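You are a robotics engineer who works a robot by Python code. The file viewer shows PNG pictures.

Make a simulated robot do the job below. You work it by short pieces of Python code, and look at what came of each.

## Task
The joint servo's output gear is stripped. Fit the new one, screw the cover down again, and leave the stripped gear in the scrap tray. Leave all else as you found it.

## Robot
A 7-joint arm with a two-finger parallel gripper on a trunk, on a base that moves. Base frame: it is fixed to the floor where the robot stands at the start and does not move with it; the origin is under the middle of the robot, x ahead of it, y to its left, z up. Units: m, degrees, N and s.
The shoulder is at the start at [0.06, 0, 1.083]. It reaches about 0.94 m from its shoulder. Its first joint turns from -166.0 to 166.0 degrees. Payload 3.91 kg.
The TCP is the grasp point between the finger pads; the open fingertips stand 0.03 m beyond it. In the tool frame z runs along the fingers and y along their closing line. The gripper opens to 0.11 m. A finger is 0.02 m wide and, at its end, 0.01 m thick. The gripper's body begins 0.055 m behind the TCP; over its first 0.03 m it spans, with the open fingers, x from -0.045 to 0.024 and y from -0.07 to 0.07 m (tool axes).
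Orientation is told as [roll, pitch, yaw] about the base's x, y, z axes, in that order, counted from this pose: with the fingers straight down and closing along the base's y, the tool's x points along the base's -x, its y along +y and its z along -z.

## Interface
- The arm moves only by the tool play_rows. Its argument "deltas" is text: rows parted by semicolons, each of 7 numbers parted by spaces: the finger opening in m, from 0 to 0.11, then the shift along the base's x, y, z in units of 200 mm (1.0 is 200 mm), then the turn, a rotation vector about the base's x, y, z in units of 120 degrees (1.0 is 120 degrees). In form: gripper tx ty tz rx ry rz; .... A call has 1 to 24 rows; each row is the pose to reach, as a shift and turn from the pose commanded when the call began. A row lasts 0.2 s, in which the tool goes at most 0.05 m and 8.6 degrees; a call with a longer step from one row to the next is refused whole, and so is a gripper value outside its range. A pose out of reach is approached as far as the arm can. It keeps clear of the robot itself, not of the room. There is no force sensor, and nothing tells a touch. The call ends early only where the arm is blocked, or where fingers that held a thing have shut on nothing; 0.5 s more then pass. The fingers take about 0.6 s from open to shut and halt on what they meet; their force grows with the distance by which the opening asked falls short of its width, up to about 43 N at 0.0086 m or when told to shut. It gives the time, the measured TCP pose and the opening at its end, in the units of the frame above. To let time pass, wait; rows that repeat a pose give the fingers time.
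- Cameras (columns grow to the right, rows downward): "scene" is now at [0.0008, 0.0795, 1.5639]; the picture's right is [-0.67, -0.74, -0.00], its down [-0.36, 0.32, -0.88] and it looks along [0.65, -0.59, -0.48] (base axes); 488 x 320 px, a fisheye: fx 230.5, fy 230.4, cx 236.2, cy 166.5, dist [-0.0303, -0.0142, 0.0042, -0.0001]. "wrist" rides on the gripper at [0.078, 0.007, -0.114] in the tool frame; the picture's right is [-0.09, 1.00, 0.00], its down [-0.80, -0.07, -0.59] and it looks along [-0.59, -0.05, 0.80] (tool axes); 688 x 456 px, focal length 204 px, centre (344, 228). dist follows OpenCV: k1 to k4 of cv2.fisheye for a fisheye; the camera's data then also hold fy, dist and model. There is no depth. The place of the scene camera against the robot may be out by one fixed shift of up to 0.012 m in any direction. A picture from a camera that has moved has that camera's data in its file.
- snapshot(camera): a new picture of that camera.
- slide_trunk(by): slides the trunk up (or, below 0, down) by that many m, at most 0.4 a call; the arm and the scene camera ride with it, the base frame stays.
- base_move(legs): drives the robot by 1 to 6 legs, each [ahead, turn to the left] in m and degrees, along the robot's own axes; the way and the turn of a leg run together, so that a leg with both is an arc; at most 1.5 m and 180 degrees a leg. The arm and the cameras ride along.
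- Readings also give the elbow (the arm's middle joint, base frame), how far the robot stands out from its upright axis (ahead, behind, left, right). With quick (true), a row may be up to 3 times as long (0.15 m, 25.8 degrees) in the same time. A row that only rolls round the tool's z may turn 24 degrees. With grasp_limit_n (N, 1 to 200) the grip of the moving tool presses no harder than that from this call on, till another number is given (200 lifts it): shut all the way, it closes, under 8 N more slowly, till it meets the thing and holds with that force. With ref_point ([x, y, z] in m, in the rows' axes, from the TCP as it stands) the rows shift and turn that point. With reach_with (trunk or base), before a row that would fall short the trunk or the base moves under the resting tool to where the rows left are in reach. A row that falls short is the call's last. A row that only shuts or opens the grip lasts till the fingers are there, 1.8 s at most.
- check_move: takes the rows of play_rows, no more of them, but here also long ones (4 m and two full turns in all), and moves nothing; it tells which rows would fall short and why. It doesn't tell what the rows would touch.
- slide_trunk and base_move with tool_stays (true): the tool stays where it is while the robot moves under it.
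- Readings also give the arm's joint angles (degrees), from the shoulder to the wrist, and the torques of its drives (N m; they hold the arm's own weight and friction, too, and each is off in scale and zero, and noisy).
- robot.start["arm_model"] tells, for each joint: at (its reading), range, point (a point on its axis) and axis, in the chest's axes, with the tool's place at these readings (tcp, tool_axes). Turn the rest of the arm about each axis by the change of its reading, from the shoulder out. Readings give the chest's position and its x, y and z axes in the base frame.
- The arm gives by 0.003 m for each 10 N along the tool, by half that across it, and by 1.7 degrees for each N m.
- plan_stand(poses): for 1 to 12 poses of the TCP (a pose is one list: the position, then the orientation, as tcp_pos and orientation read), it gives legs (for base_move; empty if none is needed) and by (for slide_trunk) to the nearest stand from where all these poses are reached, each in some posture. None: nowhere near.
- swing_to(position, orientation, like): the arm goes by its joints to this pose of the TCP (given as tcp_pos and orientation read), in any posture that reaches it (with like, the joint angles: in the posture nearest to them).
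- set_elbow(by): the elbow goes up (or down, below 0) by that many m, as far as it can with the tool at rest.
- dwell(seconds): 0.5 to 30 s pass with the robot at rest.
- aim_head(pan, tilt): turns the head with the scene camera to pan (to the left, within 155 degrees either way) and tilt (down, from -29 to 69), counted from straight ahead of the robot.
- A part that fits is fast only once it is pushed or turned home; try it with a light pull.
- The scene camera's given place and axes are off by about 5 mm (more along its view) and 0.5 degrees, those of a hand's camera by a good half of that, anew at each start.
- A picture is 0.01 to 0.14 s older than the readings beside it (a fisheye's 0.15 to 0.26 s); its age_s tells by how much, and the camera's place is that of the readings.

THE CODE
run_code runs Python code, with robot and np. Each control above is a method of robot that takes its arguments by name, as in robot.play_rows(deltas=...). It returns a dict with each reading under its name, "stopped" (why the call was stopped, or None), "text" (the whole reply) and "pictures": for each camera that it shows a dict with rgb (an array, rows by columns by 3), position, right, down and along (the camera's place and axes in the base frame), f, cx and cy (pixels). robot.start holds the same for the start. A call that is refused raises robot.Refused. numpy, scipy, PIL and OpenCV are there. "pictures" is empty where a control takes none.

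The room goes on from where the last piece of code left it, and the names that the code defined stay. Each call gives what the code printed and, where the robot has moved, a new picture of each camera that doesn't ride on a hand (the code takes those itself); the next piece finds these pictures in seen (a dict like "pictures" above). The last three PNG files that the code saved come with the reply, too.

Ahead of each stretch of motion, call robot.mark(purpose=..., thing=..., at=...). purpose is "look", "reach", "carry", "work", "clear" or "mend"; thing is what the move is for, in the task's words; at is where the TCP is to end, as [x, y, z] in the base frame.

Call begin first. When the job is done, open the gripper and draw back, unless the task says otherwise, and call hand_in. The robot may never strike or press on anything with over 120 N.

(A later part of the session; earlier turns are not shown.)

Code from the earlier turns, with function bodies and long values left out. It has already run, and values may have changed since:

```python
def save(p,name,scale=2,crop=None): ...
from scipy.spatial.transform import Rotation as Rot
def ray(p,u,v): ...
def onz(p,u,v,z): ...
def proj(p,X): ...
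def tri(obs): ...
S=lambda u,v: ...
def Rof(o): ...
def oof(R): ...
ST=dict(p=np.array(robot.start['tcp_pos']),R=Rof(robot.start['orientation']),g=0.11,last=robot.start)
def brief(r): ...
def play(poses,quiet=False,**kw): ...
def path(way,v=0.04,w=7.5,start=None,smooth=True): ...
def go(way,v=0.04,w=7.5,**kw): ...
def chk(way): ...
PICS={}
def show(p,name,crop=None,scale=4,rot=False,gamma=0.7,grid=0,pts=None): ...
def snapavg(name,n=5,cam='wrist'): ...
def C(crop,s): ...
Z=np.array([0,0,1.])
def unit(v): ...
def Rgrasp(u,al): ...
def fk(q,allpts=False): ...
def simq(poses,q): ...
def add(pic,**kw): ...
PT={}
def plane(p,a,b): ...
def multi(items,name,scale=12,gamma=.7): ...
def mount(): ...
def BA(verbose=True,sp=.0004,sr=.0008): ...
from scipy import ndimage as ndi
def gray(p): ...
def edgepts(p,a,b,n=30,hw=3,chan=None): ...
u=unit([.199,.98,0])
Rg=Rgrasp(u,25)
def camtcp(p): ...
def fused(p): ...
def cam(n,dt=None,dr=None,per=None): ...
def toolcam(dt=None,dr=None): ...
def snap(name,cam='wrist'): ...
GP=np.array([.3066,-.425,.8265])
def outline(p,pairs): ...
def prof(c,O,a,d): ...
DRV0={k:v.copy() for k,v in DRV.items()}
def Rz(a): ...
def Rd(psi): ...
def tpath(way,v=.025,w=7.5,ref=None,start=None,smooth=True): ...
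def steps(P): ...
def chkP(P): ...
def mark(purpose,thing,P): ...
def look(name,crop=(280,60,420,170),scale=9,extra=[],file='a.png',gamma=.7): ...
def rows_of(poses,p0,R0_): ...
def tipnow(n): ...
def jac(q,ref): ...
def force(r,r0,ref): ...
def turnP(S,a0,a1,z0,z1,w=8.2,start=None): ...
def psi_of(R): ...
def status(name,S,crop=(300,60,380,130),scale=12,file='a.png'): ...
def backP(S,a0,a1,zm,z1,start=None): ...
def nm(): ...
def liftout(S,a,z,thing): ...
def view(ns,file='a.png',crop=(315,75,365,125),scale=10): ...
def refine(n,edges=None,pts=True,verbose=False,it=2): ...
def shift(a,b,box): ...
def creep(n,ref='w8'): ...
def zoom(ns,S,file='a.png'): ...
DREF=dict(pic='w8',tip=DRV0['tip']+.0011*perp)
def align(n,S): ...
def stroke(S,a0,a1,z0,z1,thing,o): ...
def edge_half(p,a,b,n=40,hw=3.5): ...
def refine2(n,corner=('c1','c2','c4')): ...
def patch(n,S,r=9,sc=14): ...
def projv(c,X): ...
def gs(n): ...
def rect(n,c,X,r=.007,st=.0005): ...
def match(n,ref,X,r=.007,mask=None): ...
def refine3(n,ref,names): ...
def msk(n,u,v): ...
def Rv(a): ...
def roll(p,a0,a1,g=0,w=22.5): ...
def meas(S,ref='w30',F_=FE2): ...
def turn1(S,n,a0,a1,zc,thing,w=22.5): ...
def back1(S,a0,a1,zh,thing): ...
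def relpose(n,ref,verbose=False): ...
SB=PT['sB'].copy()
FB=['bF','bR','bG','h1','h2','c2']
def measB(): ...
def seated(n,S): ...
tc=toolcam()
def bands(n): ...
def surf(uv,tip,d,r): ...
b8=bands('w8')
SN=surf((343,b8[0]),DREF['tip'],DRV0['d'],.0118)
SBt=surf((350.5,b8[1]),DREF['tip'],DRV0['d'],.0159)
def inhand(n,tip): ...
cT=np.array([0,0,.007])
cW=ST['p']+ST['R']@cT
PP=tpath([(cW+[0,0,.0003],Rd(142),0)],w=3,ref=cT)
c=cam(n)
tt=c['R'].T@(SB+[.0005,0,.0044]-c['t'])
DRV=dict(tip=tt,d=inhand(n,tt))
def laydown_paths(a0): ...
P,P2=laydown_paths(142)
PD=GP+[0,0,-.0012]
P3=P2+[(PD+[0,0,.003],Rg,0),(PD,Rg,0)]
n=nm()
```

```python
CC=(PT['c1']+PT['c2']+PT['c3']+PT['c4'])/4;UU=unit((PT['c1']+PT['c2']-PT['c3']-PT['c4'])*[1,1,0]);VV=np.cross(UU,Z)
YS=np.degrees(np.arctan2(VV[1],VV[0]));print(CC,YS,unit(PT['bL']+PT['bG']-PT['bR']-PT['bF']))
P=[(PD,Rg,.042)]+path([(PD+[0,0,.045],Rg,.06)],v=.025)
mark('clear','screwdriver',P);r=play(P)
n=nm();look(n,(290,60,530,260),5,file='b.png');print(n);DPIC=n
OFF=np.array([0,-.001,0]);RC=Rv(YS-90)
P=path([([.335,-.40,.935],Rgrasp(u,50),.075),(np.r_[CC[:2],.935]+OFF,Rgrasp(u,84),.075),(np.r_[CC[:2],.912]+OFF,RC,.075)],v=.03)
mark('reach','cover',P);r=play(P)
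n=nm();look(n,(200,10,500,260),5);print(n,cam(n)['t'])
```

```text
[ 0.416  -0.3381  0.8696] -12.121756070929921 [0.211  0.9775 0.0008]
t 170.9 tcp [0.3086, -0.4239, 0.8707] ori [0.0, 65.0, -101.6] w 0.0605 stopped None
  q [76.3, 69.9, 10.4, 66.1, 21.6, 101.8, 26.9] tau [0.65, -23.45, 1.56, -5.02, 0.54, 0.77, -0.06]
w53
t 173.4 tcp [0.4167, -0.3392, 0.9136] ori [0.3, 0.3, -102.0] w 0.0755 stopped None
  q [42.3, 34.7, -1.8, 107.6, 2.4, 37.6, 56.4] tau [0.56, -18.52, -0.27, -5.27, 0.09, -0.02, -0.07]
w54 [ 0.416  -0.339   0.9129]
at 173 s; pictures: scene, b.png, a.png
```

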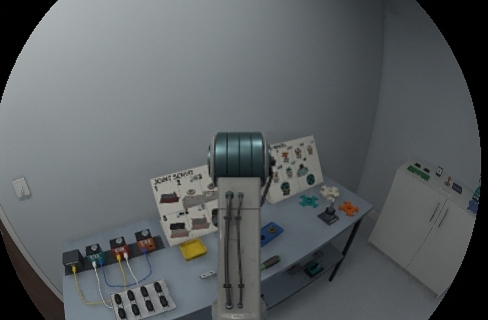

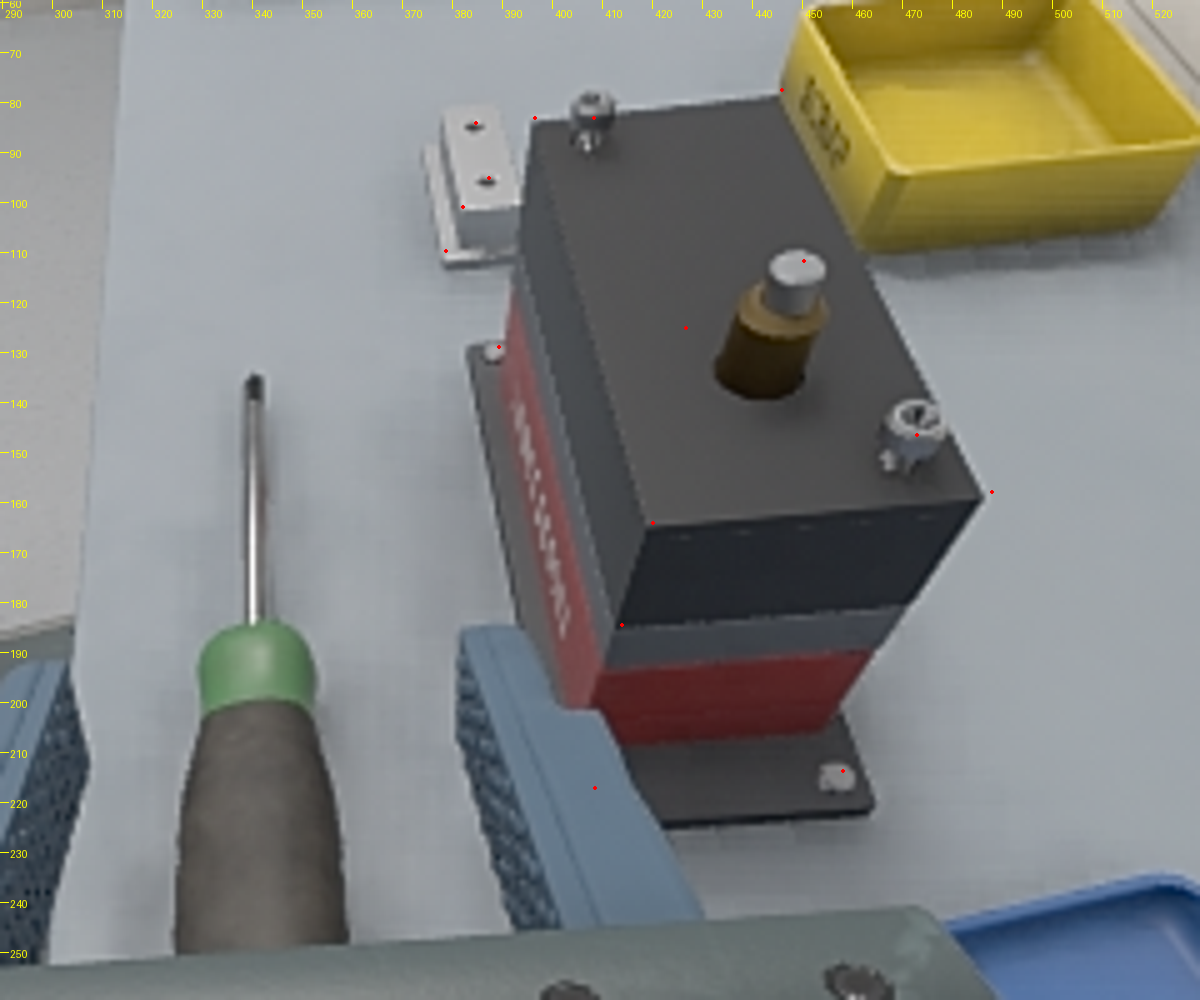

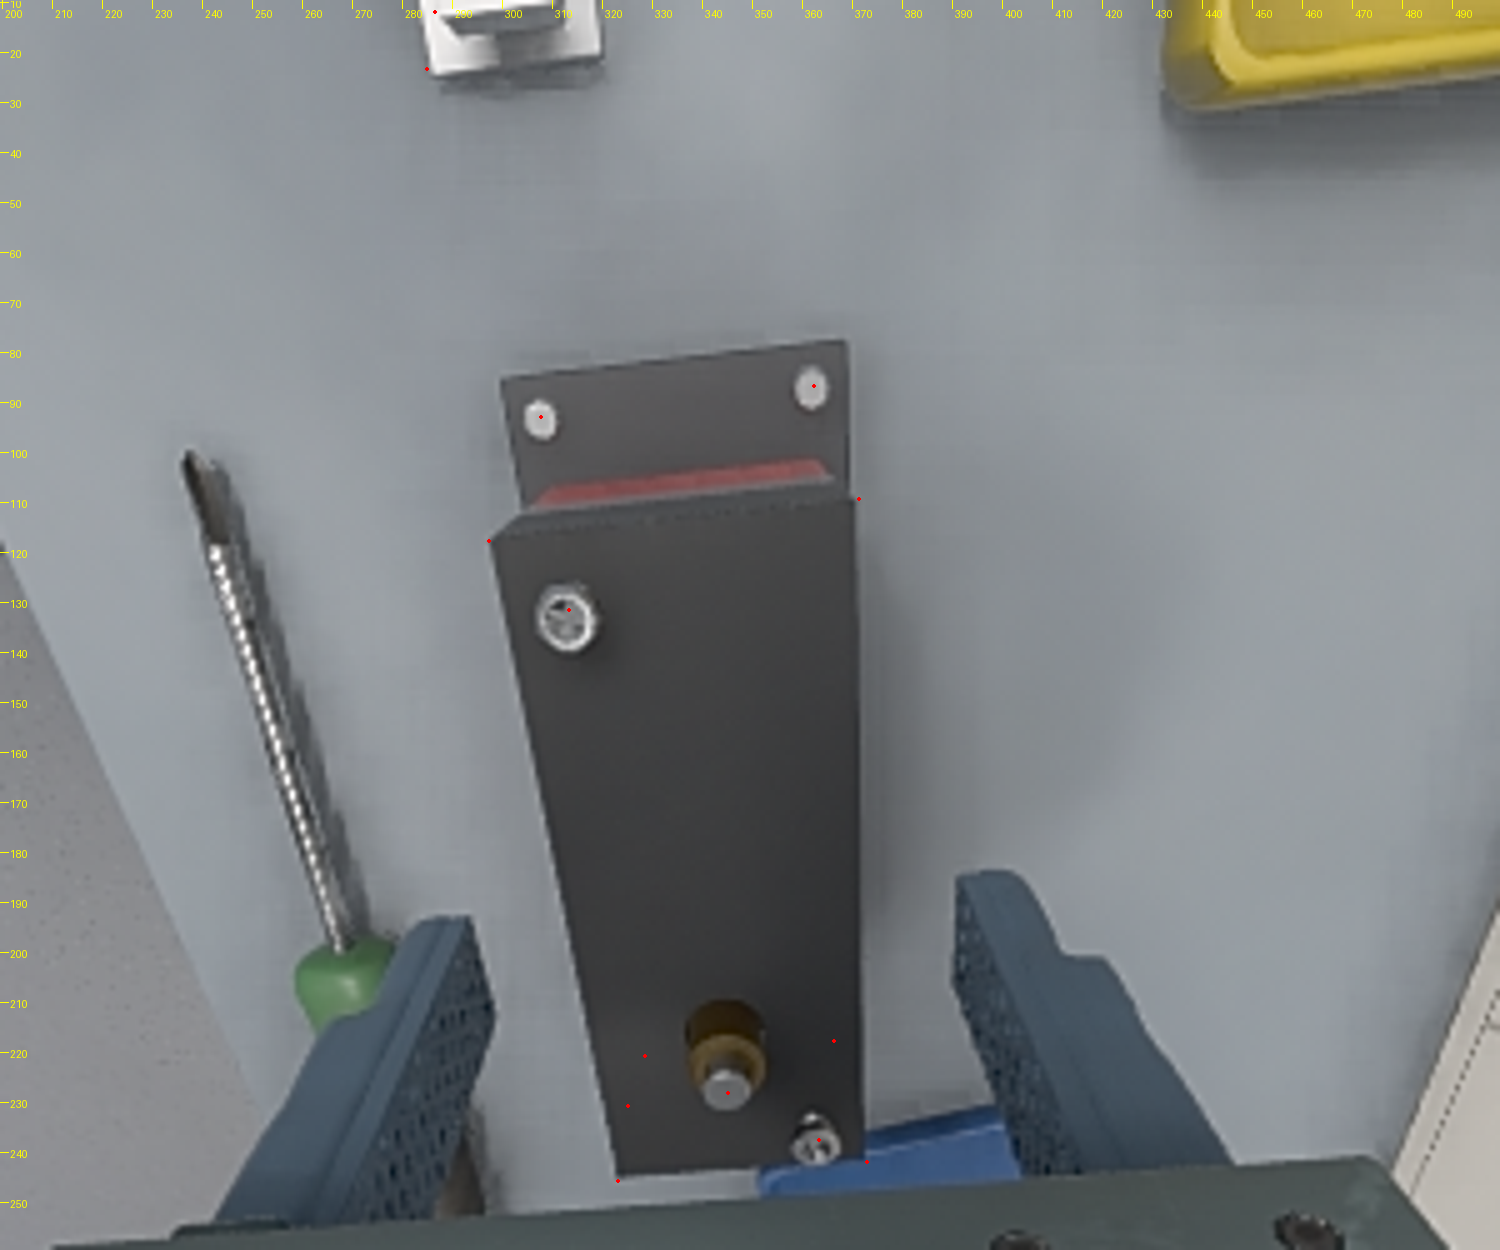

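```python
V_=C((200,10),5)
add('w54',bL=V_(541,420),bG=V_(811,388),c1=V_(490,541),c2=V_(856,499),c4=V_(618,1176),c3=V_(864,1158),shaft=V_(727,1090))
BA(['c1','c2','c3','c4','shaft'],sp=.0005,sr=.001)
CC=(PT['c1']+PT['c2']+PT['c3']+PT['c4'])/4;e=cam('w54')['t']-CC;print('tcp-CC',e@UU,e@VV,Rot.from_matrix(cam('w54')['R']@RC.T).as_rotvec(degrees=True))
CG=ST['p']-VV*(e@VV);CG[2]=.8812
P=path([(CG,RC,.07)],v=.018)+[(CG,RC,0)];mark('reach','cover',P);r0=play(P,grasp_limit_n=25)
n=nm();look(n,(200,10,500,260),5,file='b.png');COV0=n
P=[(CG+[0,0,.003],RC,0)];mark('carry','cover',P);r=play(P);print(force(r,r0,np.zeros(3)))
n=nm();look(n,(200,10,500,260),5);print(n,cam(n)['t'],cam(COV0)['t'])
```

```text
dt [ 0.0005  0.0009 -0.0023] [0.0002 0.0002 0.0004] dr deg [ 0.2144 -0.1577  0.3158] [0.0508 0.0475 0.069 ] rms 0.186811924266498 [(('w6', 'c2'), array([-1.1,  0.2]))]
c1 [ 0.4033 -0.2751  0.8695] [0.0003 0.0003 0.0004]
c2 [ 0.4535 -0.2855  0.8696] [0.0003 0.0003 0.0004]
c3 [ 0.4287 -0.4012  0.8695] [0.0003 0.0003 0.0004]
c4 [ 0.3784 -0.3907  0.8693] [0.0002 0.0002 0.0004]
shaft [ 0.4106 -0.3631  0.8881] [0.0002 0.0002 0.0003]
tcp-CC -0.000680629060601232 0.0003965161171213189 [ 0.2494 -0.333   0.066 ]
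t 175.2 tcp [0.4146, -0.3373, 0.882] ori [0.1, 0.0, -102.1] w 0.0514 stopped None
  q [41.9, 38.3, -2.2, 108.1, 2.6, 33.6, 56.4] tau [0.62, -18.14, -0.6, -5.22, -0.03, -0.08, -0.01]
t 175.7 tcp [0.4163, -0.3377, 0.8845] ori [0.1, 0.0, -102.1] w 0.0514 stopped None
  q [41.9, 38.0, -2.2, 108.1, 2.6, 33.9, 56.3] tau [1.05, -18.56, -0.34, -5.22, 0.06, -0.07, -0.13]
[ 0.1 -0.1 -0.6]
w56 [ 0.4152 -0.3377  0.8842] [ 0.4149 -0.3378  0.8815]
at 176 s; pictures: scene, b.png, a.png
```

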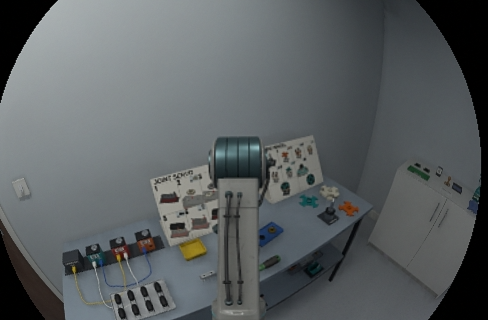

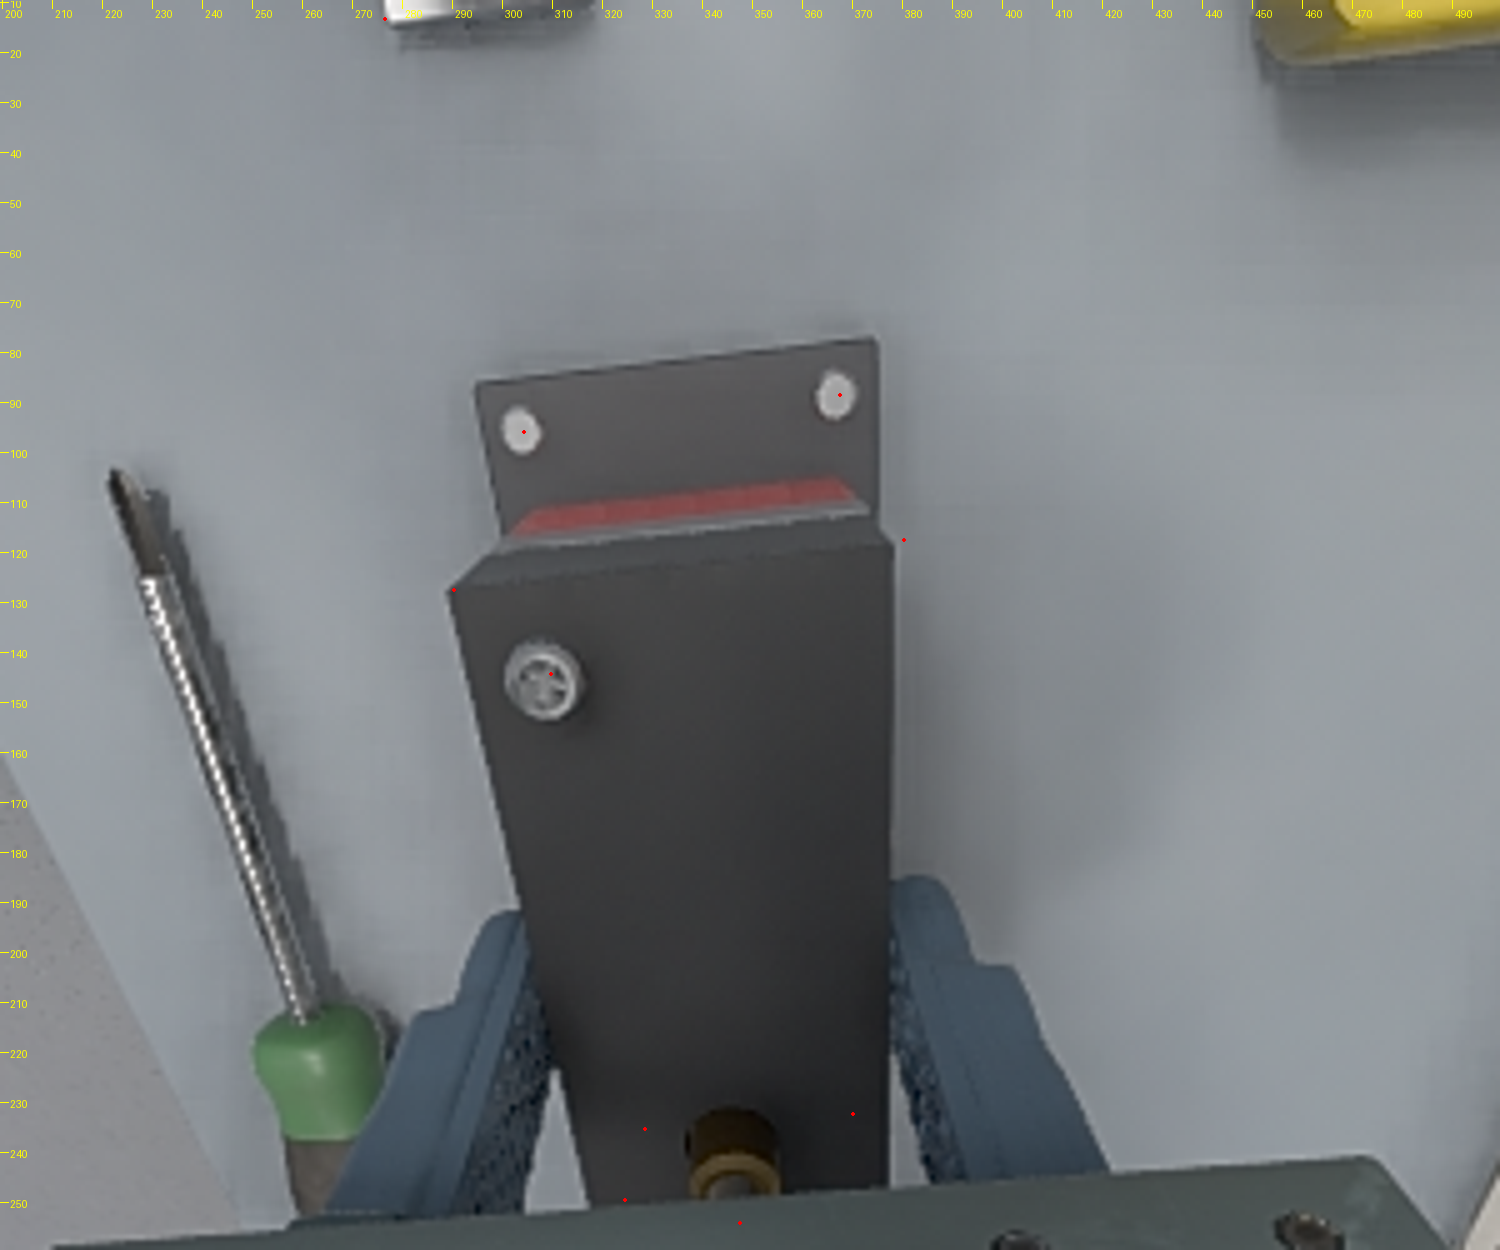

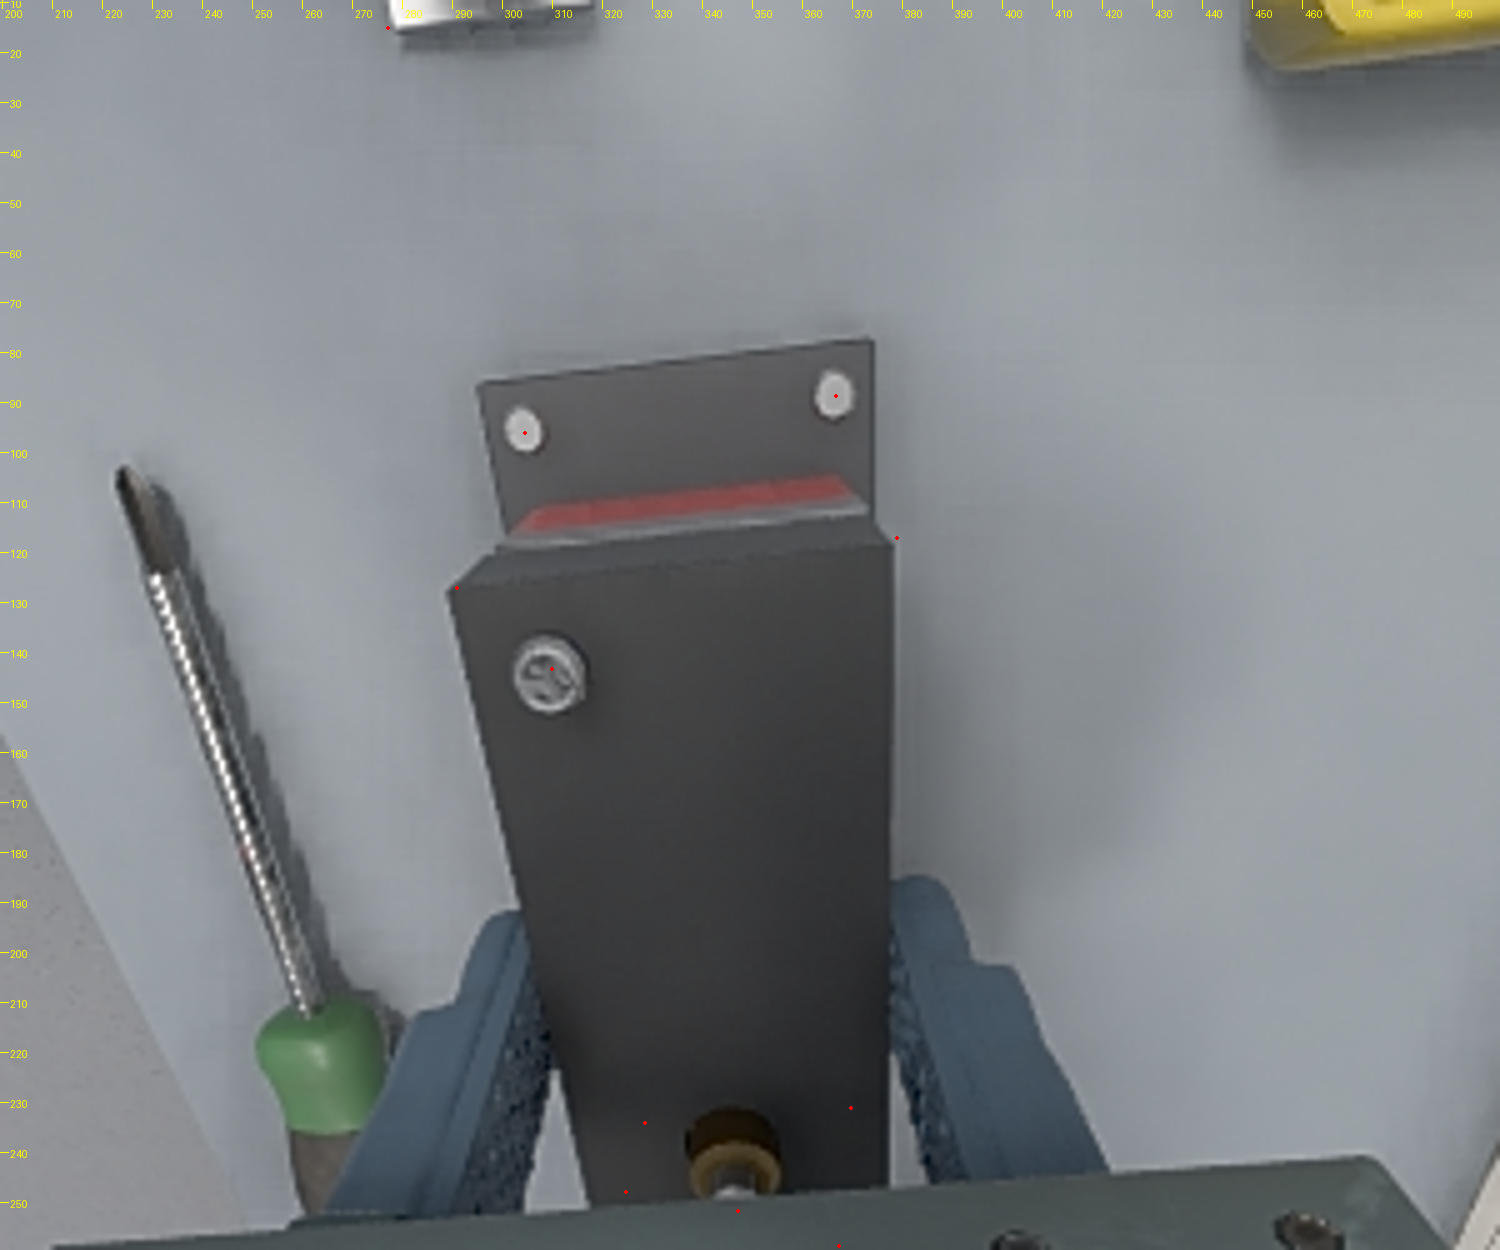

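```python
P=path([(CG+[0,0,.009],RC,0)],v=.003);mark('carry','cover',P);r=play(P);print(force(r,r0,np.zeros(3)))
n=nm();look(n,(270,60,420,260),6);print(n,cam(n)['t']-cam(COV0)['t'])
```

```text
t 176.7 tcp [0.4162, -0.3385, 0.8902] ori [0.1, 0.0, -102.1] w 0.0514 stopped None
  q [41.8, 37.3, -2.3, 108.0, 2.6, 34.6, 56.4] tau [0.76, -19.0, -0.49, -5.49, 0.02, -0.08, -0.09]
[ 0.  -0.1 -1.6]
w57 [ 0.0007 -0.0005  0.0087]
at 177 s; pictures: scene, a.png
```

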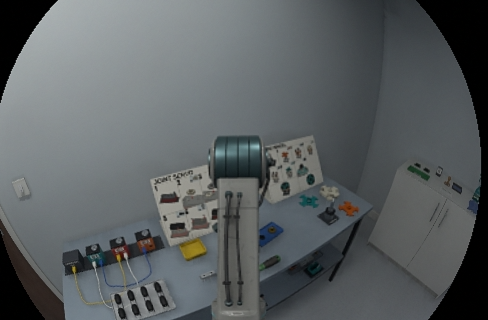

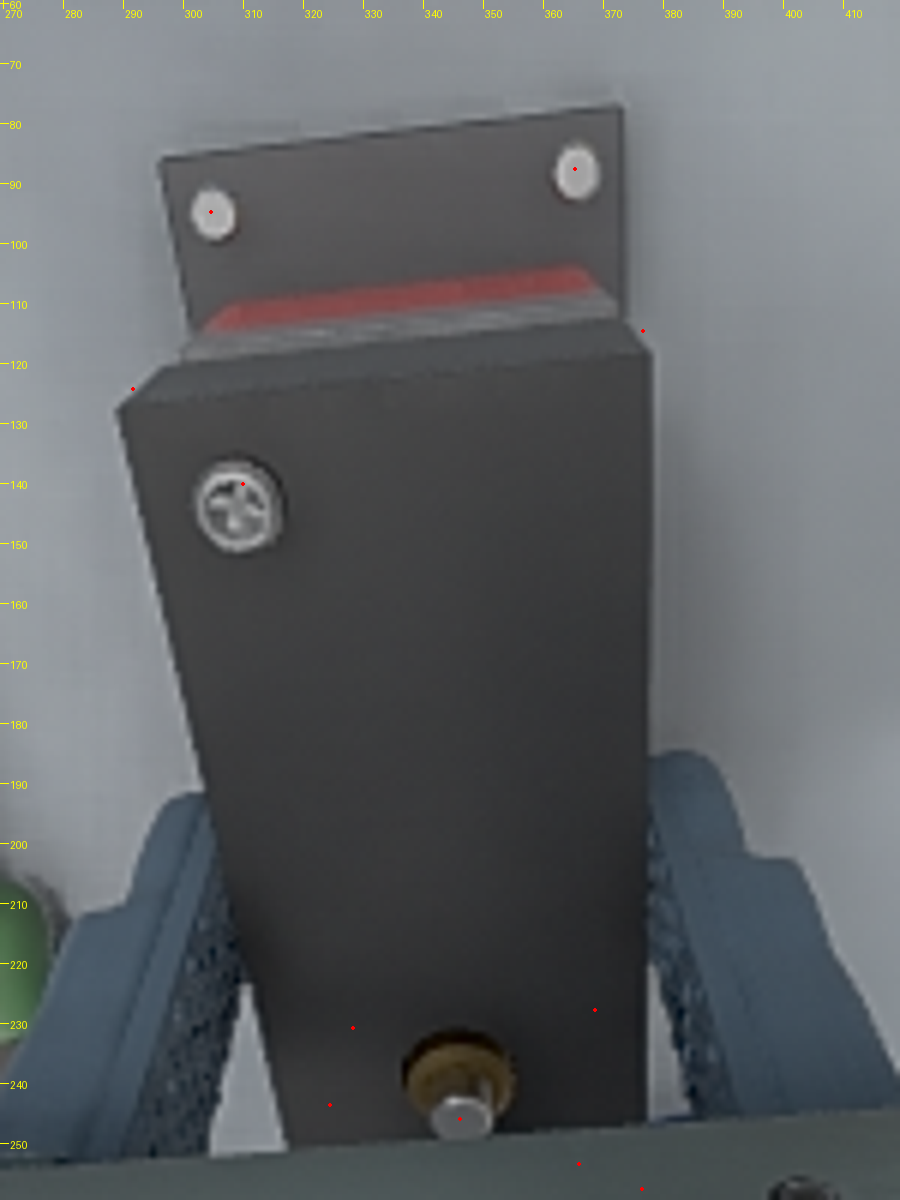

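```python
PK=CG+.115*VV-.02*UU;PK[2]=CG[2]-.0425
P=path([(CG+[0,0,.025],RC,0)],v=.008,smooth=False)
P+=path([(CG+[0,0,.056],RC,0),(CG+.02*VV+[0,0,.06],RC,0),(CG+.09*VV-.016*UU+[0,0,.058],RC,0),(PK+[0,0,.06],RC,0),(PK+[0,0,.006],RC,0)],v=.022,start=P[-1])+[(PK+[0,0,.002],RC,0),(PK,RC,0)]
print(steps(P));mark('carry','cover to the bench',P);r=play(P)
n=nm();look(n,(0,0,688,330),2.2);print(n,cam(n)['t']-PK)
```

```text
(17, np.float64(0.020736557693548433), 0.0)
t 180.4 tcp [0.5239, -0.3831, 0.838] ori [0.1, 0.0, -102.1] w 0.0514 stopped None
  q [38.2, 54.9, -2.0, 81.5, 2.5, 43.5, 60.9] tau [0.88, -22.96, -0.44, -6.11, 0.02, -0.14, -0.05]
w58 [-0.0001  0.0004 -0.0003]
at 180 s; pictures: scene, a.png
```

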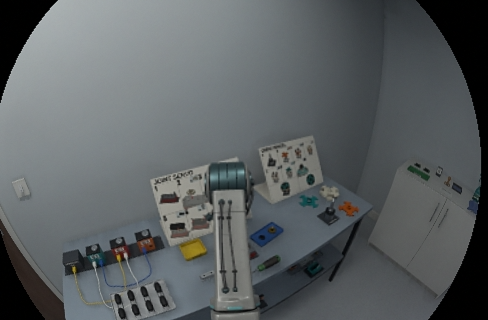

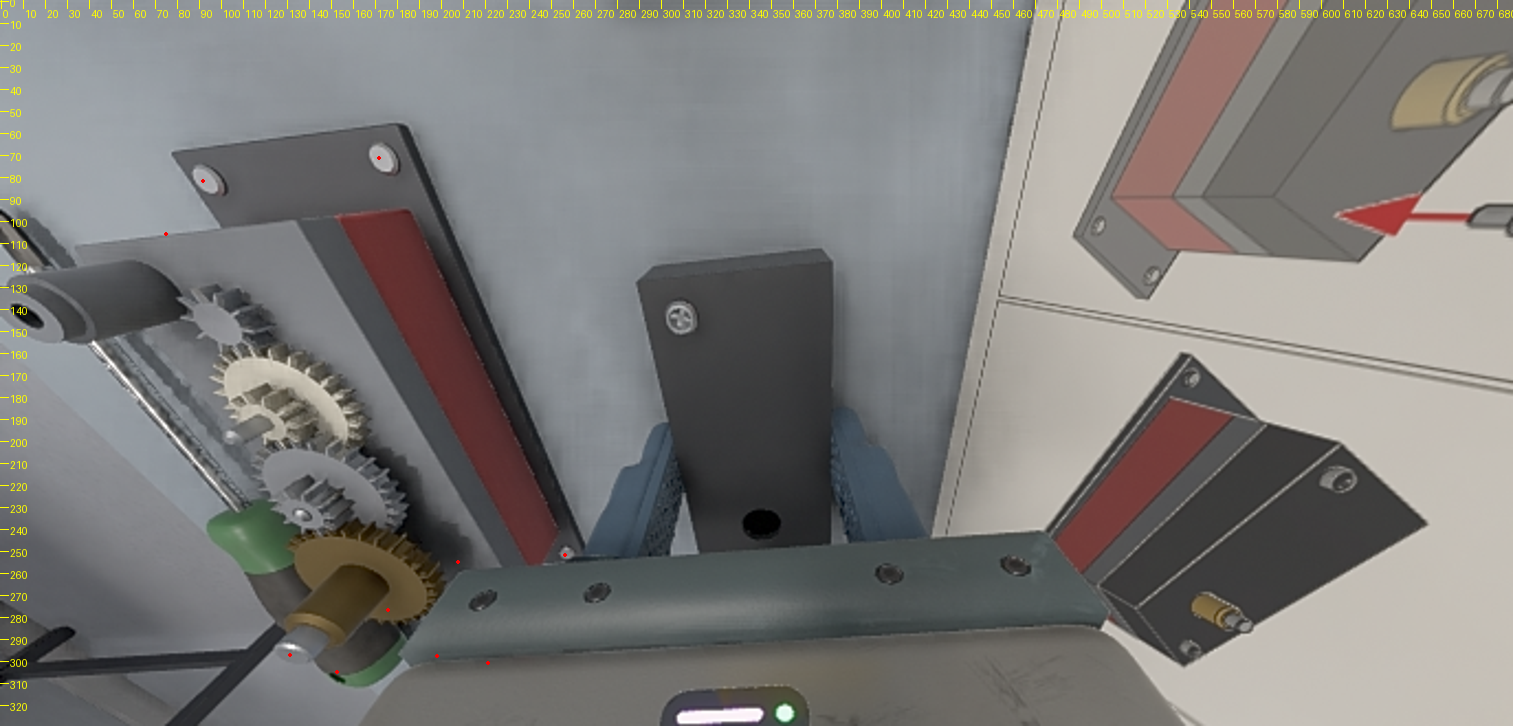

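```python
r0=r;PK=PK+[0,0,-.0015];P=[(PK,RC,0)];mark('carry','cover to the bench',P);r=play(P);print(force(r,r0,np.zeros(3)))
n=nm();look(n,(0,80,270,320),5);print(n,cam(n)['t']-PK)
```

```text
t 181.0 tcp [0.5238, -0.3822, 0.8363] ori [0.1, 0.0, -102.1] w 0.0514 stopped None
  q [38.2, 55.0, -2.1, 81.6, 2.5, 43.4, 60.9] tau [1.07, -22.27, -0.3, -5.61, 0.1, -0.13, -0.11]
[ 0.1 -0.1  1.3]
w59 [-0.0001  0.0009 -0.0005]
at 181 s; pictures: scene, a.png
```

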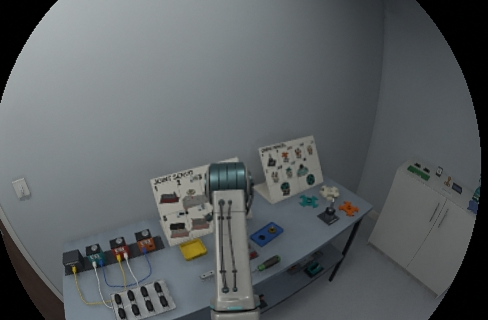

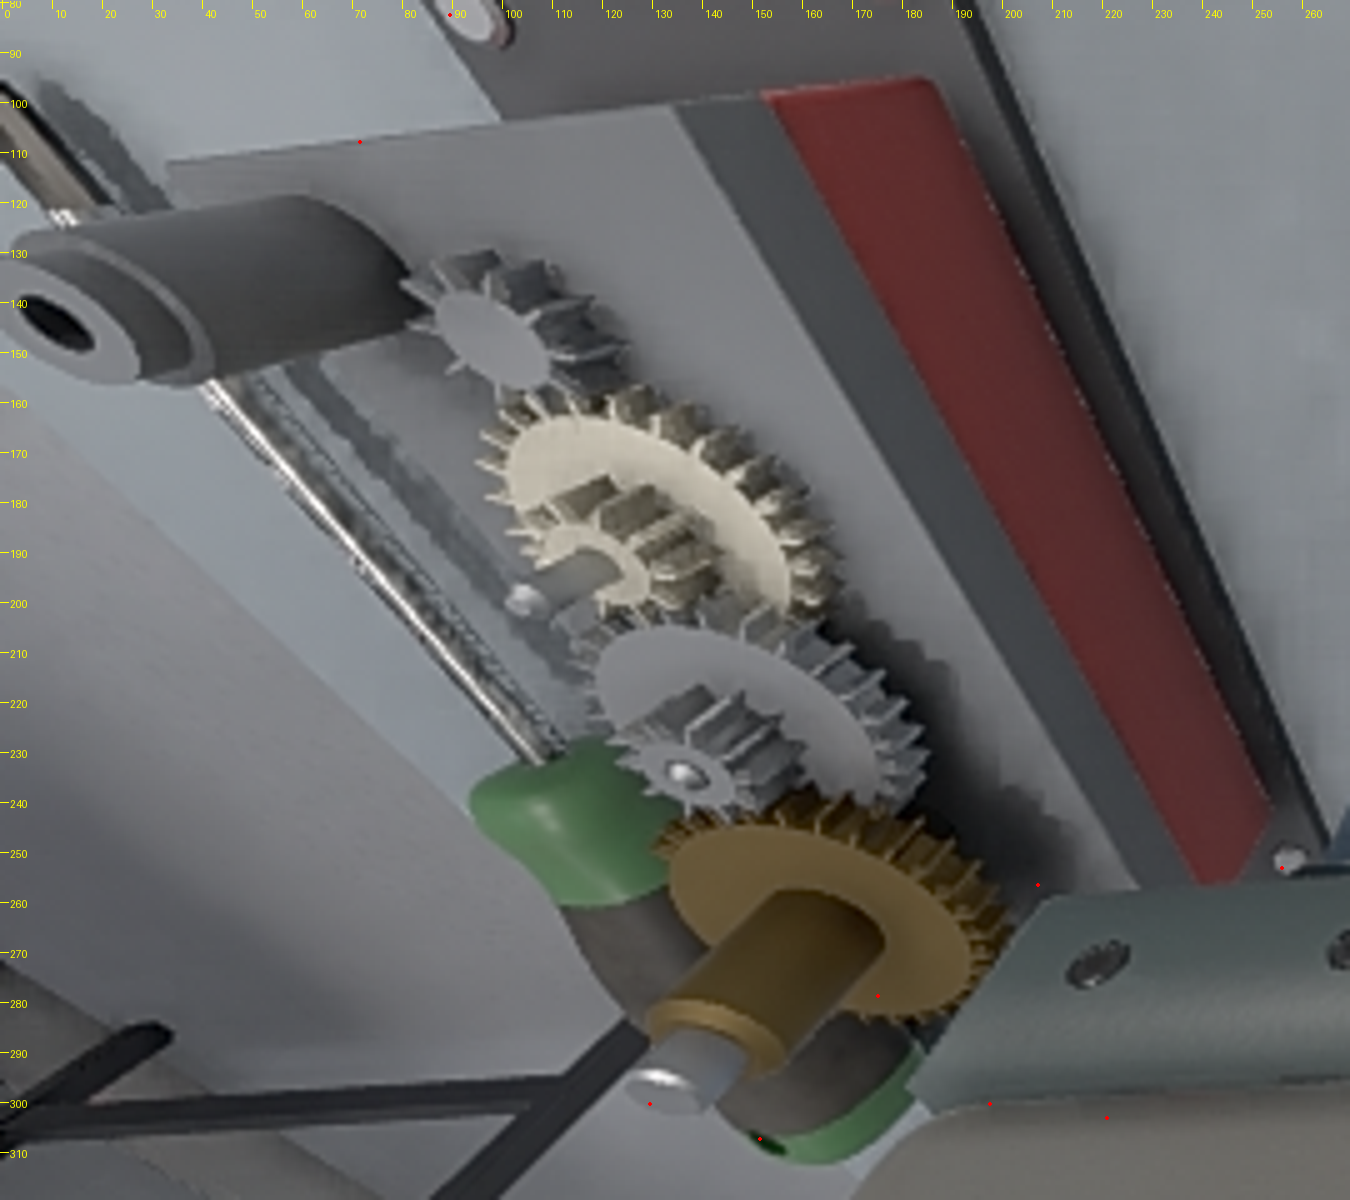

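```python
PKPIC=n;SH=PT['shaft'].copy();OFF=np.array([0,-.0005,0])
P=[(PK,RC,.068)]+path([(PK+[0,0,.045],RC,.068)],v=.03);mark('clear','cover',P);r=play(P)
n=nm();look(n,(270,60,420,260),6,file='b.png');PKPIC2=n
P=path([(np.r_[PK[:2]-.02*VV[:2],.935],RC,.05),(np.r_[SH[:2]+.02*VV[:2],.94]+OFF,RC,.034),(np.r_[SH[:2],.925]+OFF,RC,.034)],v=.03)
mark('reach','stripped output gear',P);r=play(P)
n=nm();look(n,(280,60,410,260),7);print(n,cam(n)['t']-SH)
```

```text
t 182.4 tcp [0.5232, -0.382, 0.8821] ori [0.1, 0.0, -102.1] w 0.0684 stopped None
  q [38.0, 50.4, -2.5, 82.3, 2.6, 47.3, 60.7] tau [0.78, -21.48, -0.57, -6.41, 0.04, -0.06, -0.09]
t 184.3 tcp [0.4117, -0.3618, 0.9267] ori [0.0, 0.0, -102.1] w 0.0344 stopped None
  q [44.4, 34.9, -2.0, 104.6, 1.9, 40.5, 54.6] tau [0.73, -17.52, -0.53, -5.88, -0.05, -0.06, -0.06]
w61 [0.0001 0.0008 0.0379]
at 184 s; pictures: scene, b.png, a.png
```

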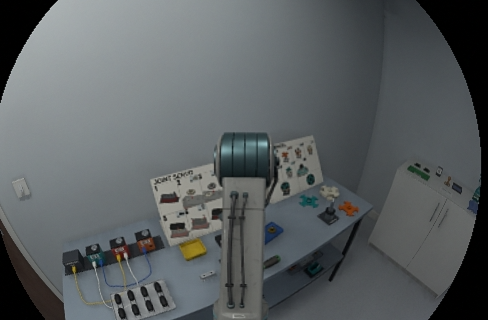

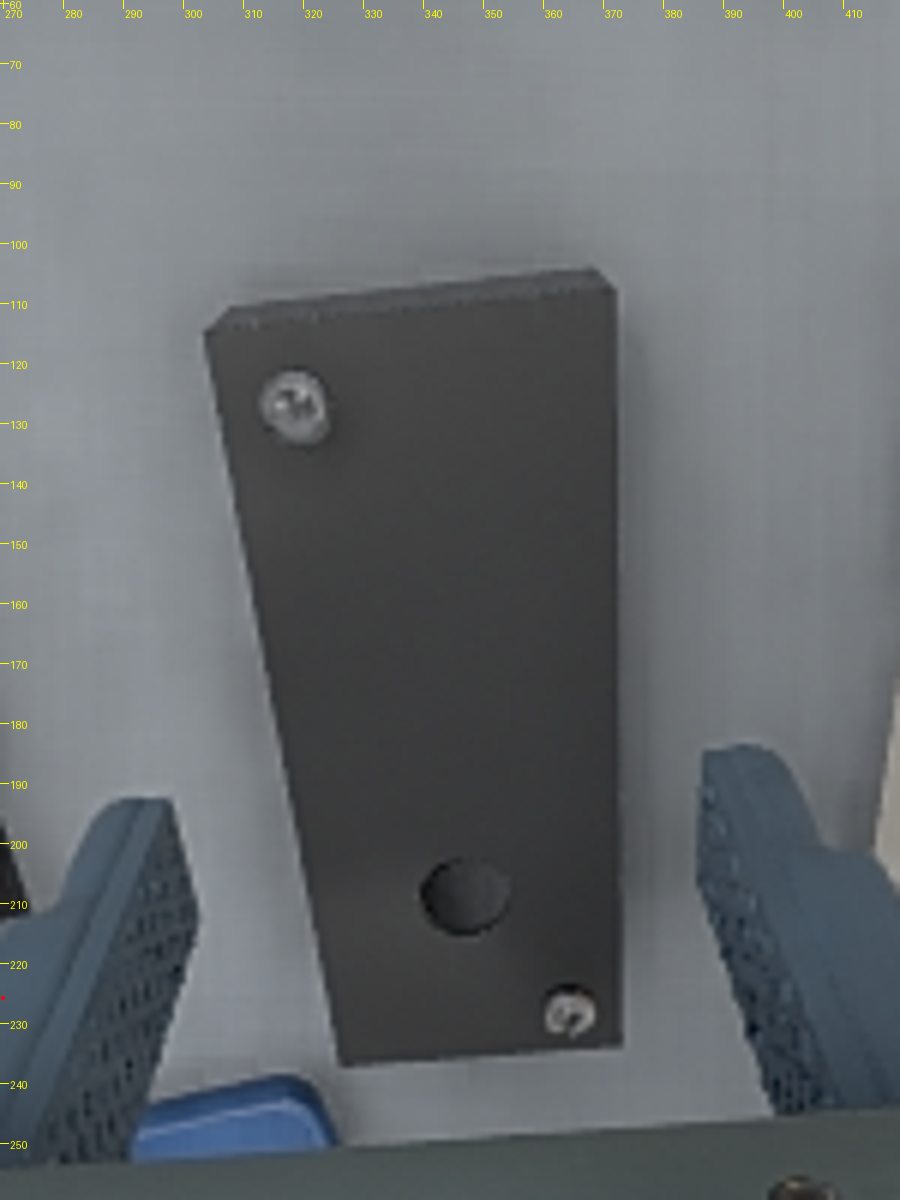

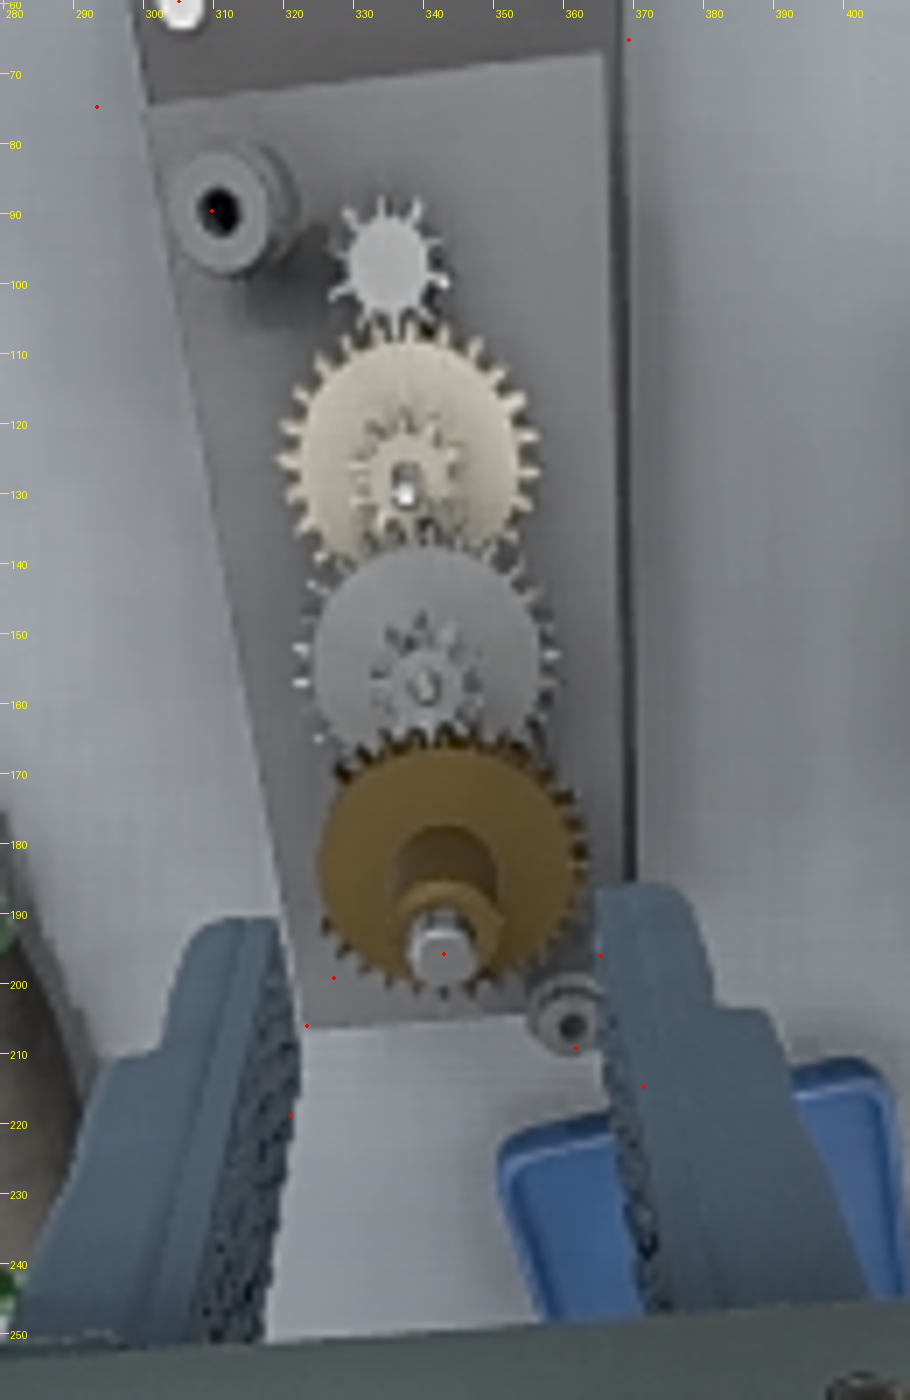

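```python
W_=C((280,60),7);X_=C((0,80),5)
add('w61',shaft=W_(440,954),kA=W_(219,212),kB=W_(572,1026),d1=W_(147,105),d2=W_(603,52),cb4=W_(303,1031),p1=W_(406,493),p2=W_(426,685),m=W_(388,265))
add('w59',shaft=X_(668,1091),kA=X_(56,323),d1=X_(166,162),d2=X_(672,104),bF=X_(1290,859),p1=X_(523,601),p2=X_(686,773),m=X_(492,340))
BA(['shaft','kA','d1','d2','p1','p2','m','cb4'],sp=.0005,sr=.001);SH=PT['shaft'].copy()
def onaxis(c,uv,S):
    o,d=ray(c,*uv);t=(S-o)[:2]@d[:2]/(d[:2]@d[:2]);return o+t*d
for nme,c,uv in(('disc',cam('w61'),W_(447,868)),('disc',cam('w59'),X_(822,921)),('hub',cam('w61'),W_(444,930)),('hub',cam('w59'),X_(716,1036))): print(nme,onaxis(c,uv,SH))
print(cam('w61')['t']-SH,np.linalg.norm(onz(cam('w61'),*W_(318,868),.861)-onz(cam('w61'),*W_(573,860),.861)),np.linalg.norm((PT['p2']-SH)[:2]))
```

```text
dt [ 0.0005  0.001  -0.0026] [0.0002 0.0002 0.0004] dr deg [ 0.2077 -0.1632  0.3098] [0.0499 0.0464 0.0656] rms 0.18127766860243308 [(('w6', 'c2'), array([-1. ,  0.2]))]
cb4 [ 0.3789 -0.3906  0.8443] [0.0003 0.0003 0.0004]
d1 [ 0.4046 -0.2747  0.8449] [0.0004 0.0003 0.0005]
d2 [ 0.4538 -0.2854  0.8449] [0.0004 0.0003 0.0005]
kA [ 0.4114 -0.2862  0.8669] [0.0004 0.0003 0.0004]
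m [ 0.4255 -0.2965  0.8513] [0.0004 0.0003 0.0005]
p1 [ 0.4211 -0.317   0.8656] [0.0004 0.0003 0.0005]
p2 [ 0.4165 -0.3386  0.8648] [0.0004 0.0003 0.0005]
shaft [ 0.4107 -0.3631  0.888 ] [0.0002 0.0002 0.0003]
disc [ 0.4114 -0.3634  0.8626]
disc [ 0.4104 -0.3626  0.8636]
hub [ 0.411  -0.3633  0.8811]
hub [ 0.4106 -0.3629  0.881 ]
[0.0005 0.0009 0.0378] 0.03464738824474125 0.02522521175349346
at 184 s; pictures: none, as the robot has not moved
```

```python
e=cam('w61')['t']-SH;GG=np.r_[ST['p'][:2]-e[:2]*.8,.8965]
P=path([(GG,RC,.03)],v=.018)+[(GG,RC,0)];mark('reach','stripped output gear',P);r0=play(P,grasp_limit_n=25)
n=nm();look(n,(280,60,410,260),7,file='b.png');G0=n
P=path([(GG+[0,0,.004],RC,0)],v=.002,smooth=False);mark('carry','stripped output gear',P);r=play(P);print(force(r,r0,np.zeros(3)))
n=nm();look(n,(280,60,410,260),7);print(G0,n,cam(G0)['t']-SH,cam(n)['t']-SH)
```

```text
t 186.6 tcp [0.4101, -0.3629, 0.8963] ori [0.0, 0.1, -102.1] w 0.0135 stopped None
  q [44.4, 38.1, -2.1, 105.0, 2.2, 37.0, 54.3] tau [0.87, -18.75, -0.31, -5.58, 0.03, -0.16, -0.09]
t 187.5 tcp [0.4104, -0.363, 0.9008] ori [0.0, 0.2, -102.0] w 0.0135 stopped None
  q [44.5, 37.7, -2.0, 104.9, 2.3, 37.5, 54.1] tau [1.54, -19.47, -0.95, -6.03, -0.17, -0.14, -0.05]
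[ 1.   0.9 -1.7]
w62 w63 [-0.0004  0.      0.0083] [-0.0004  0.0004  0.0123]
at 187 s; pictures: scene, b.png, a.png
```

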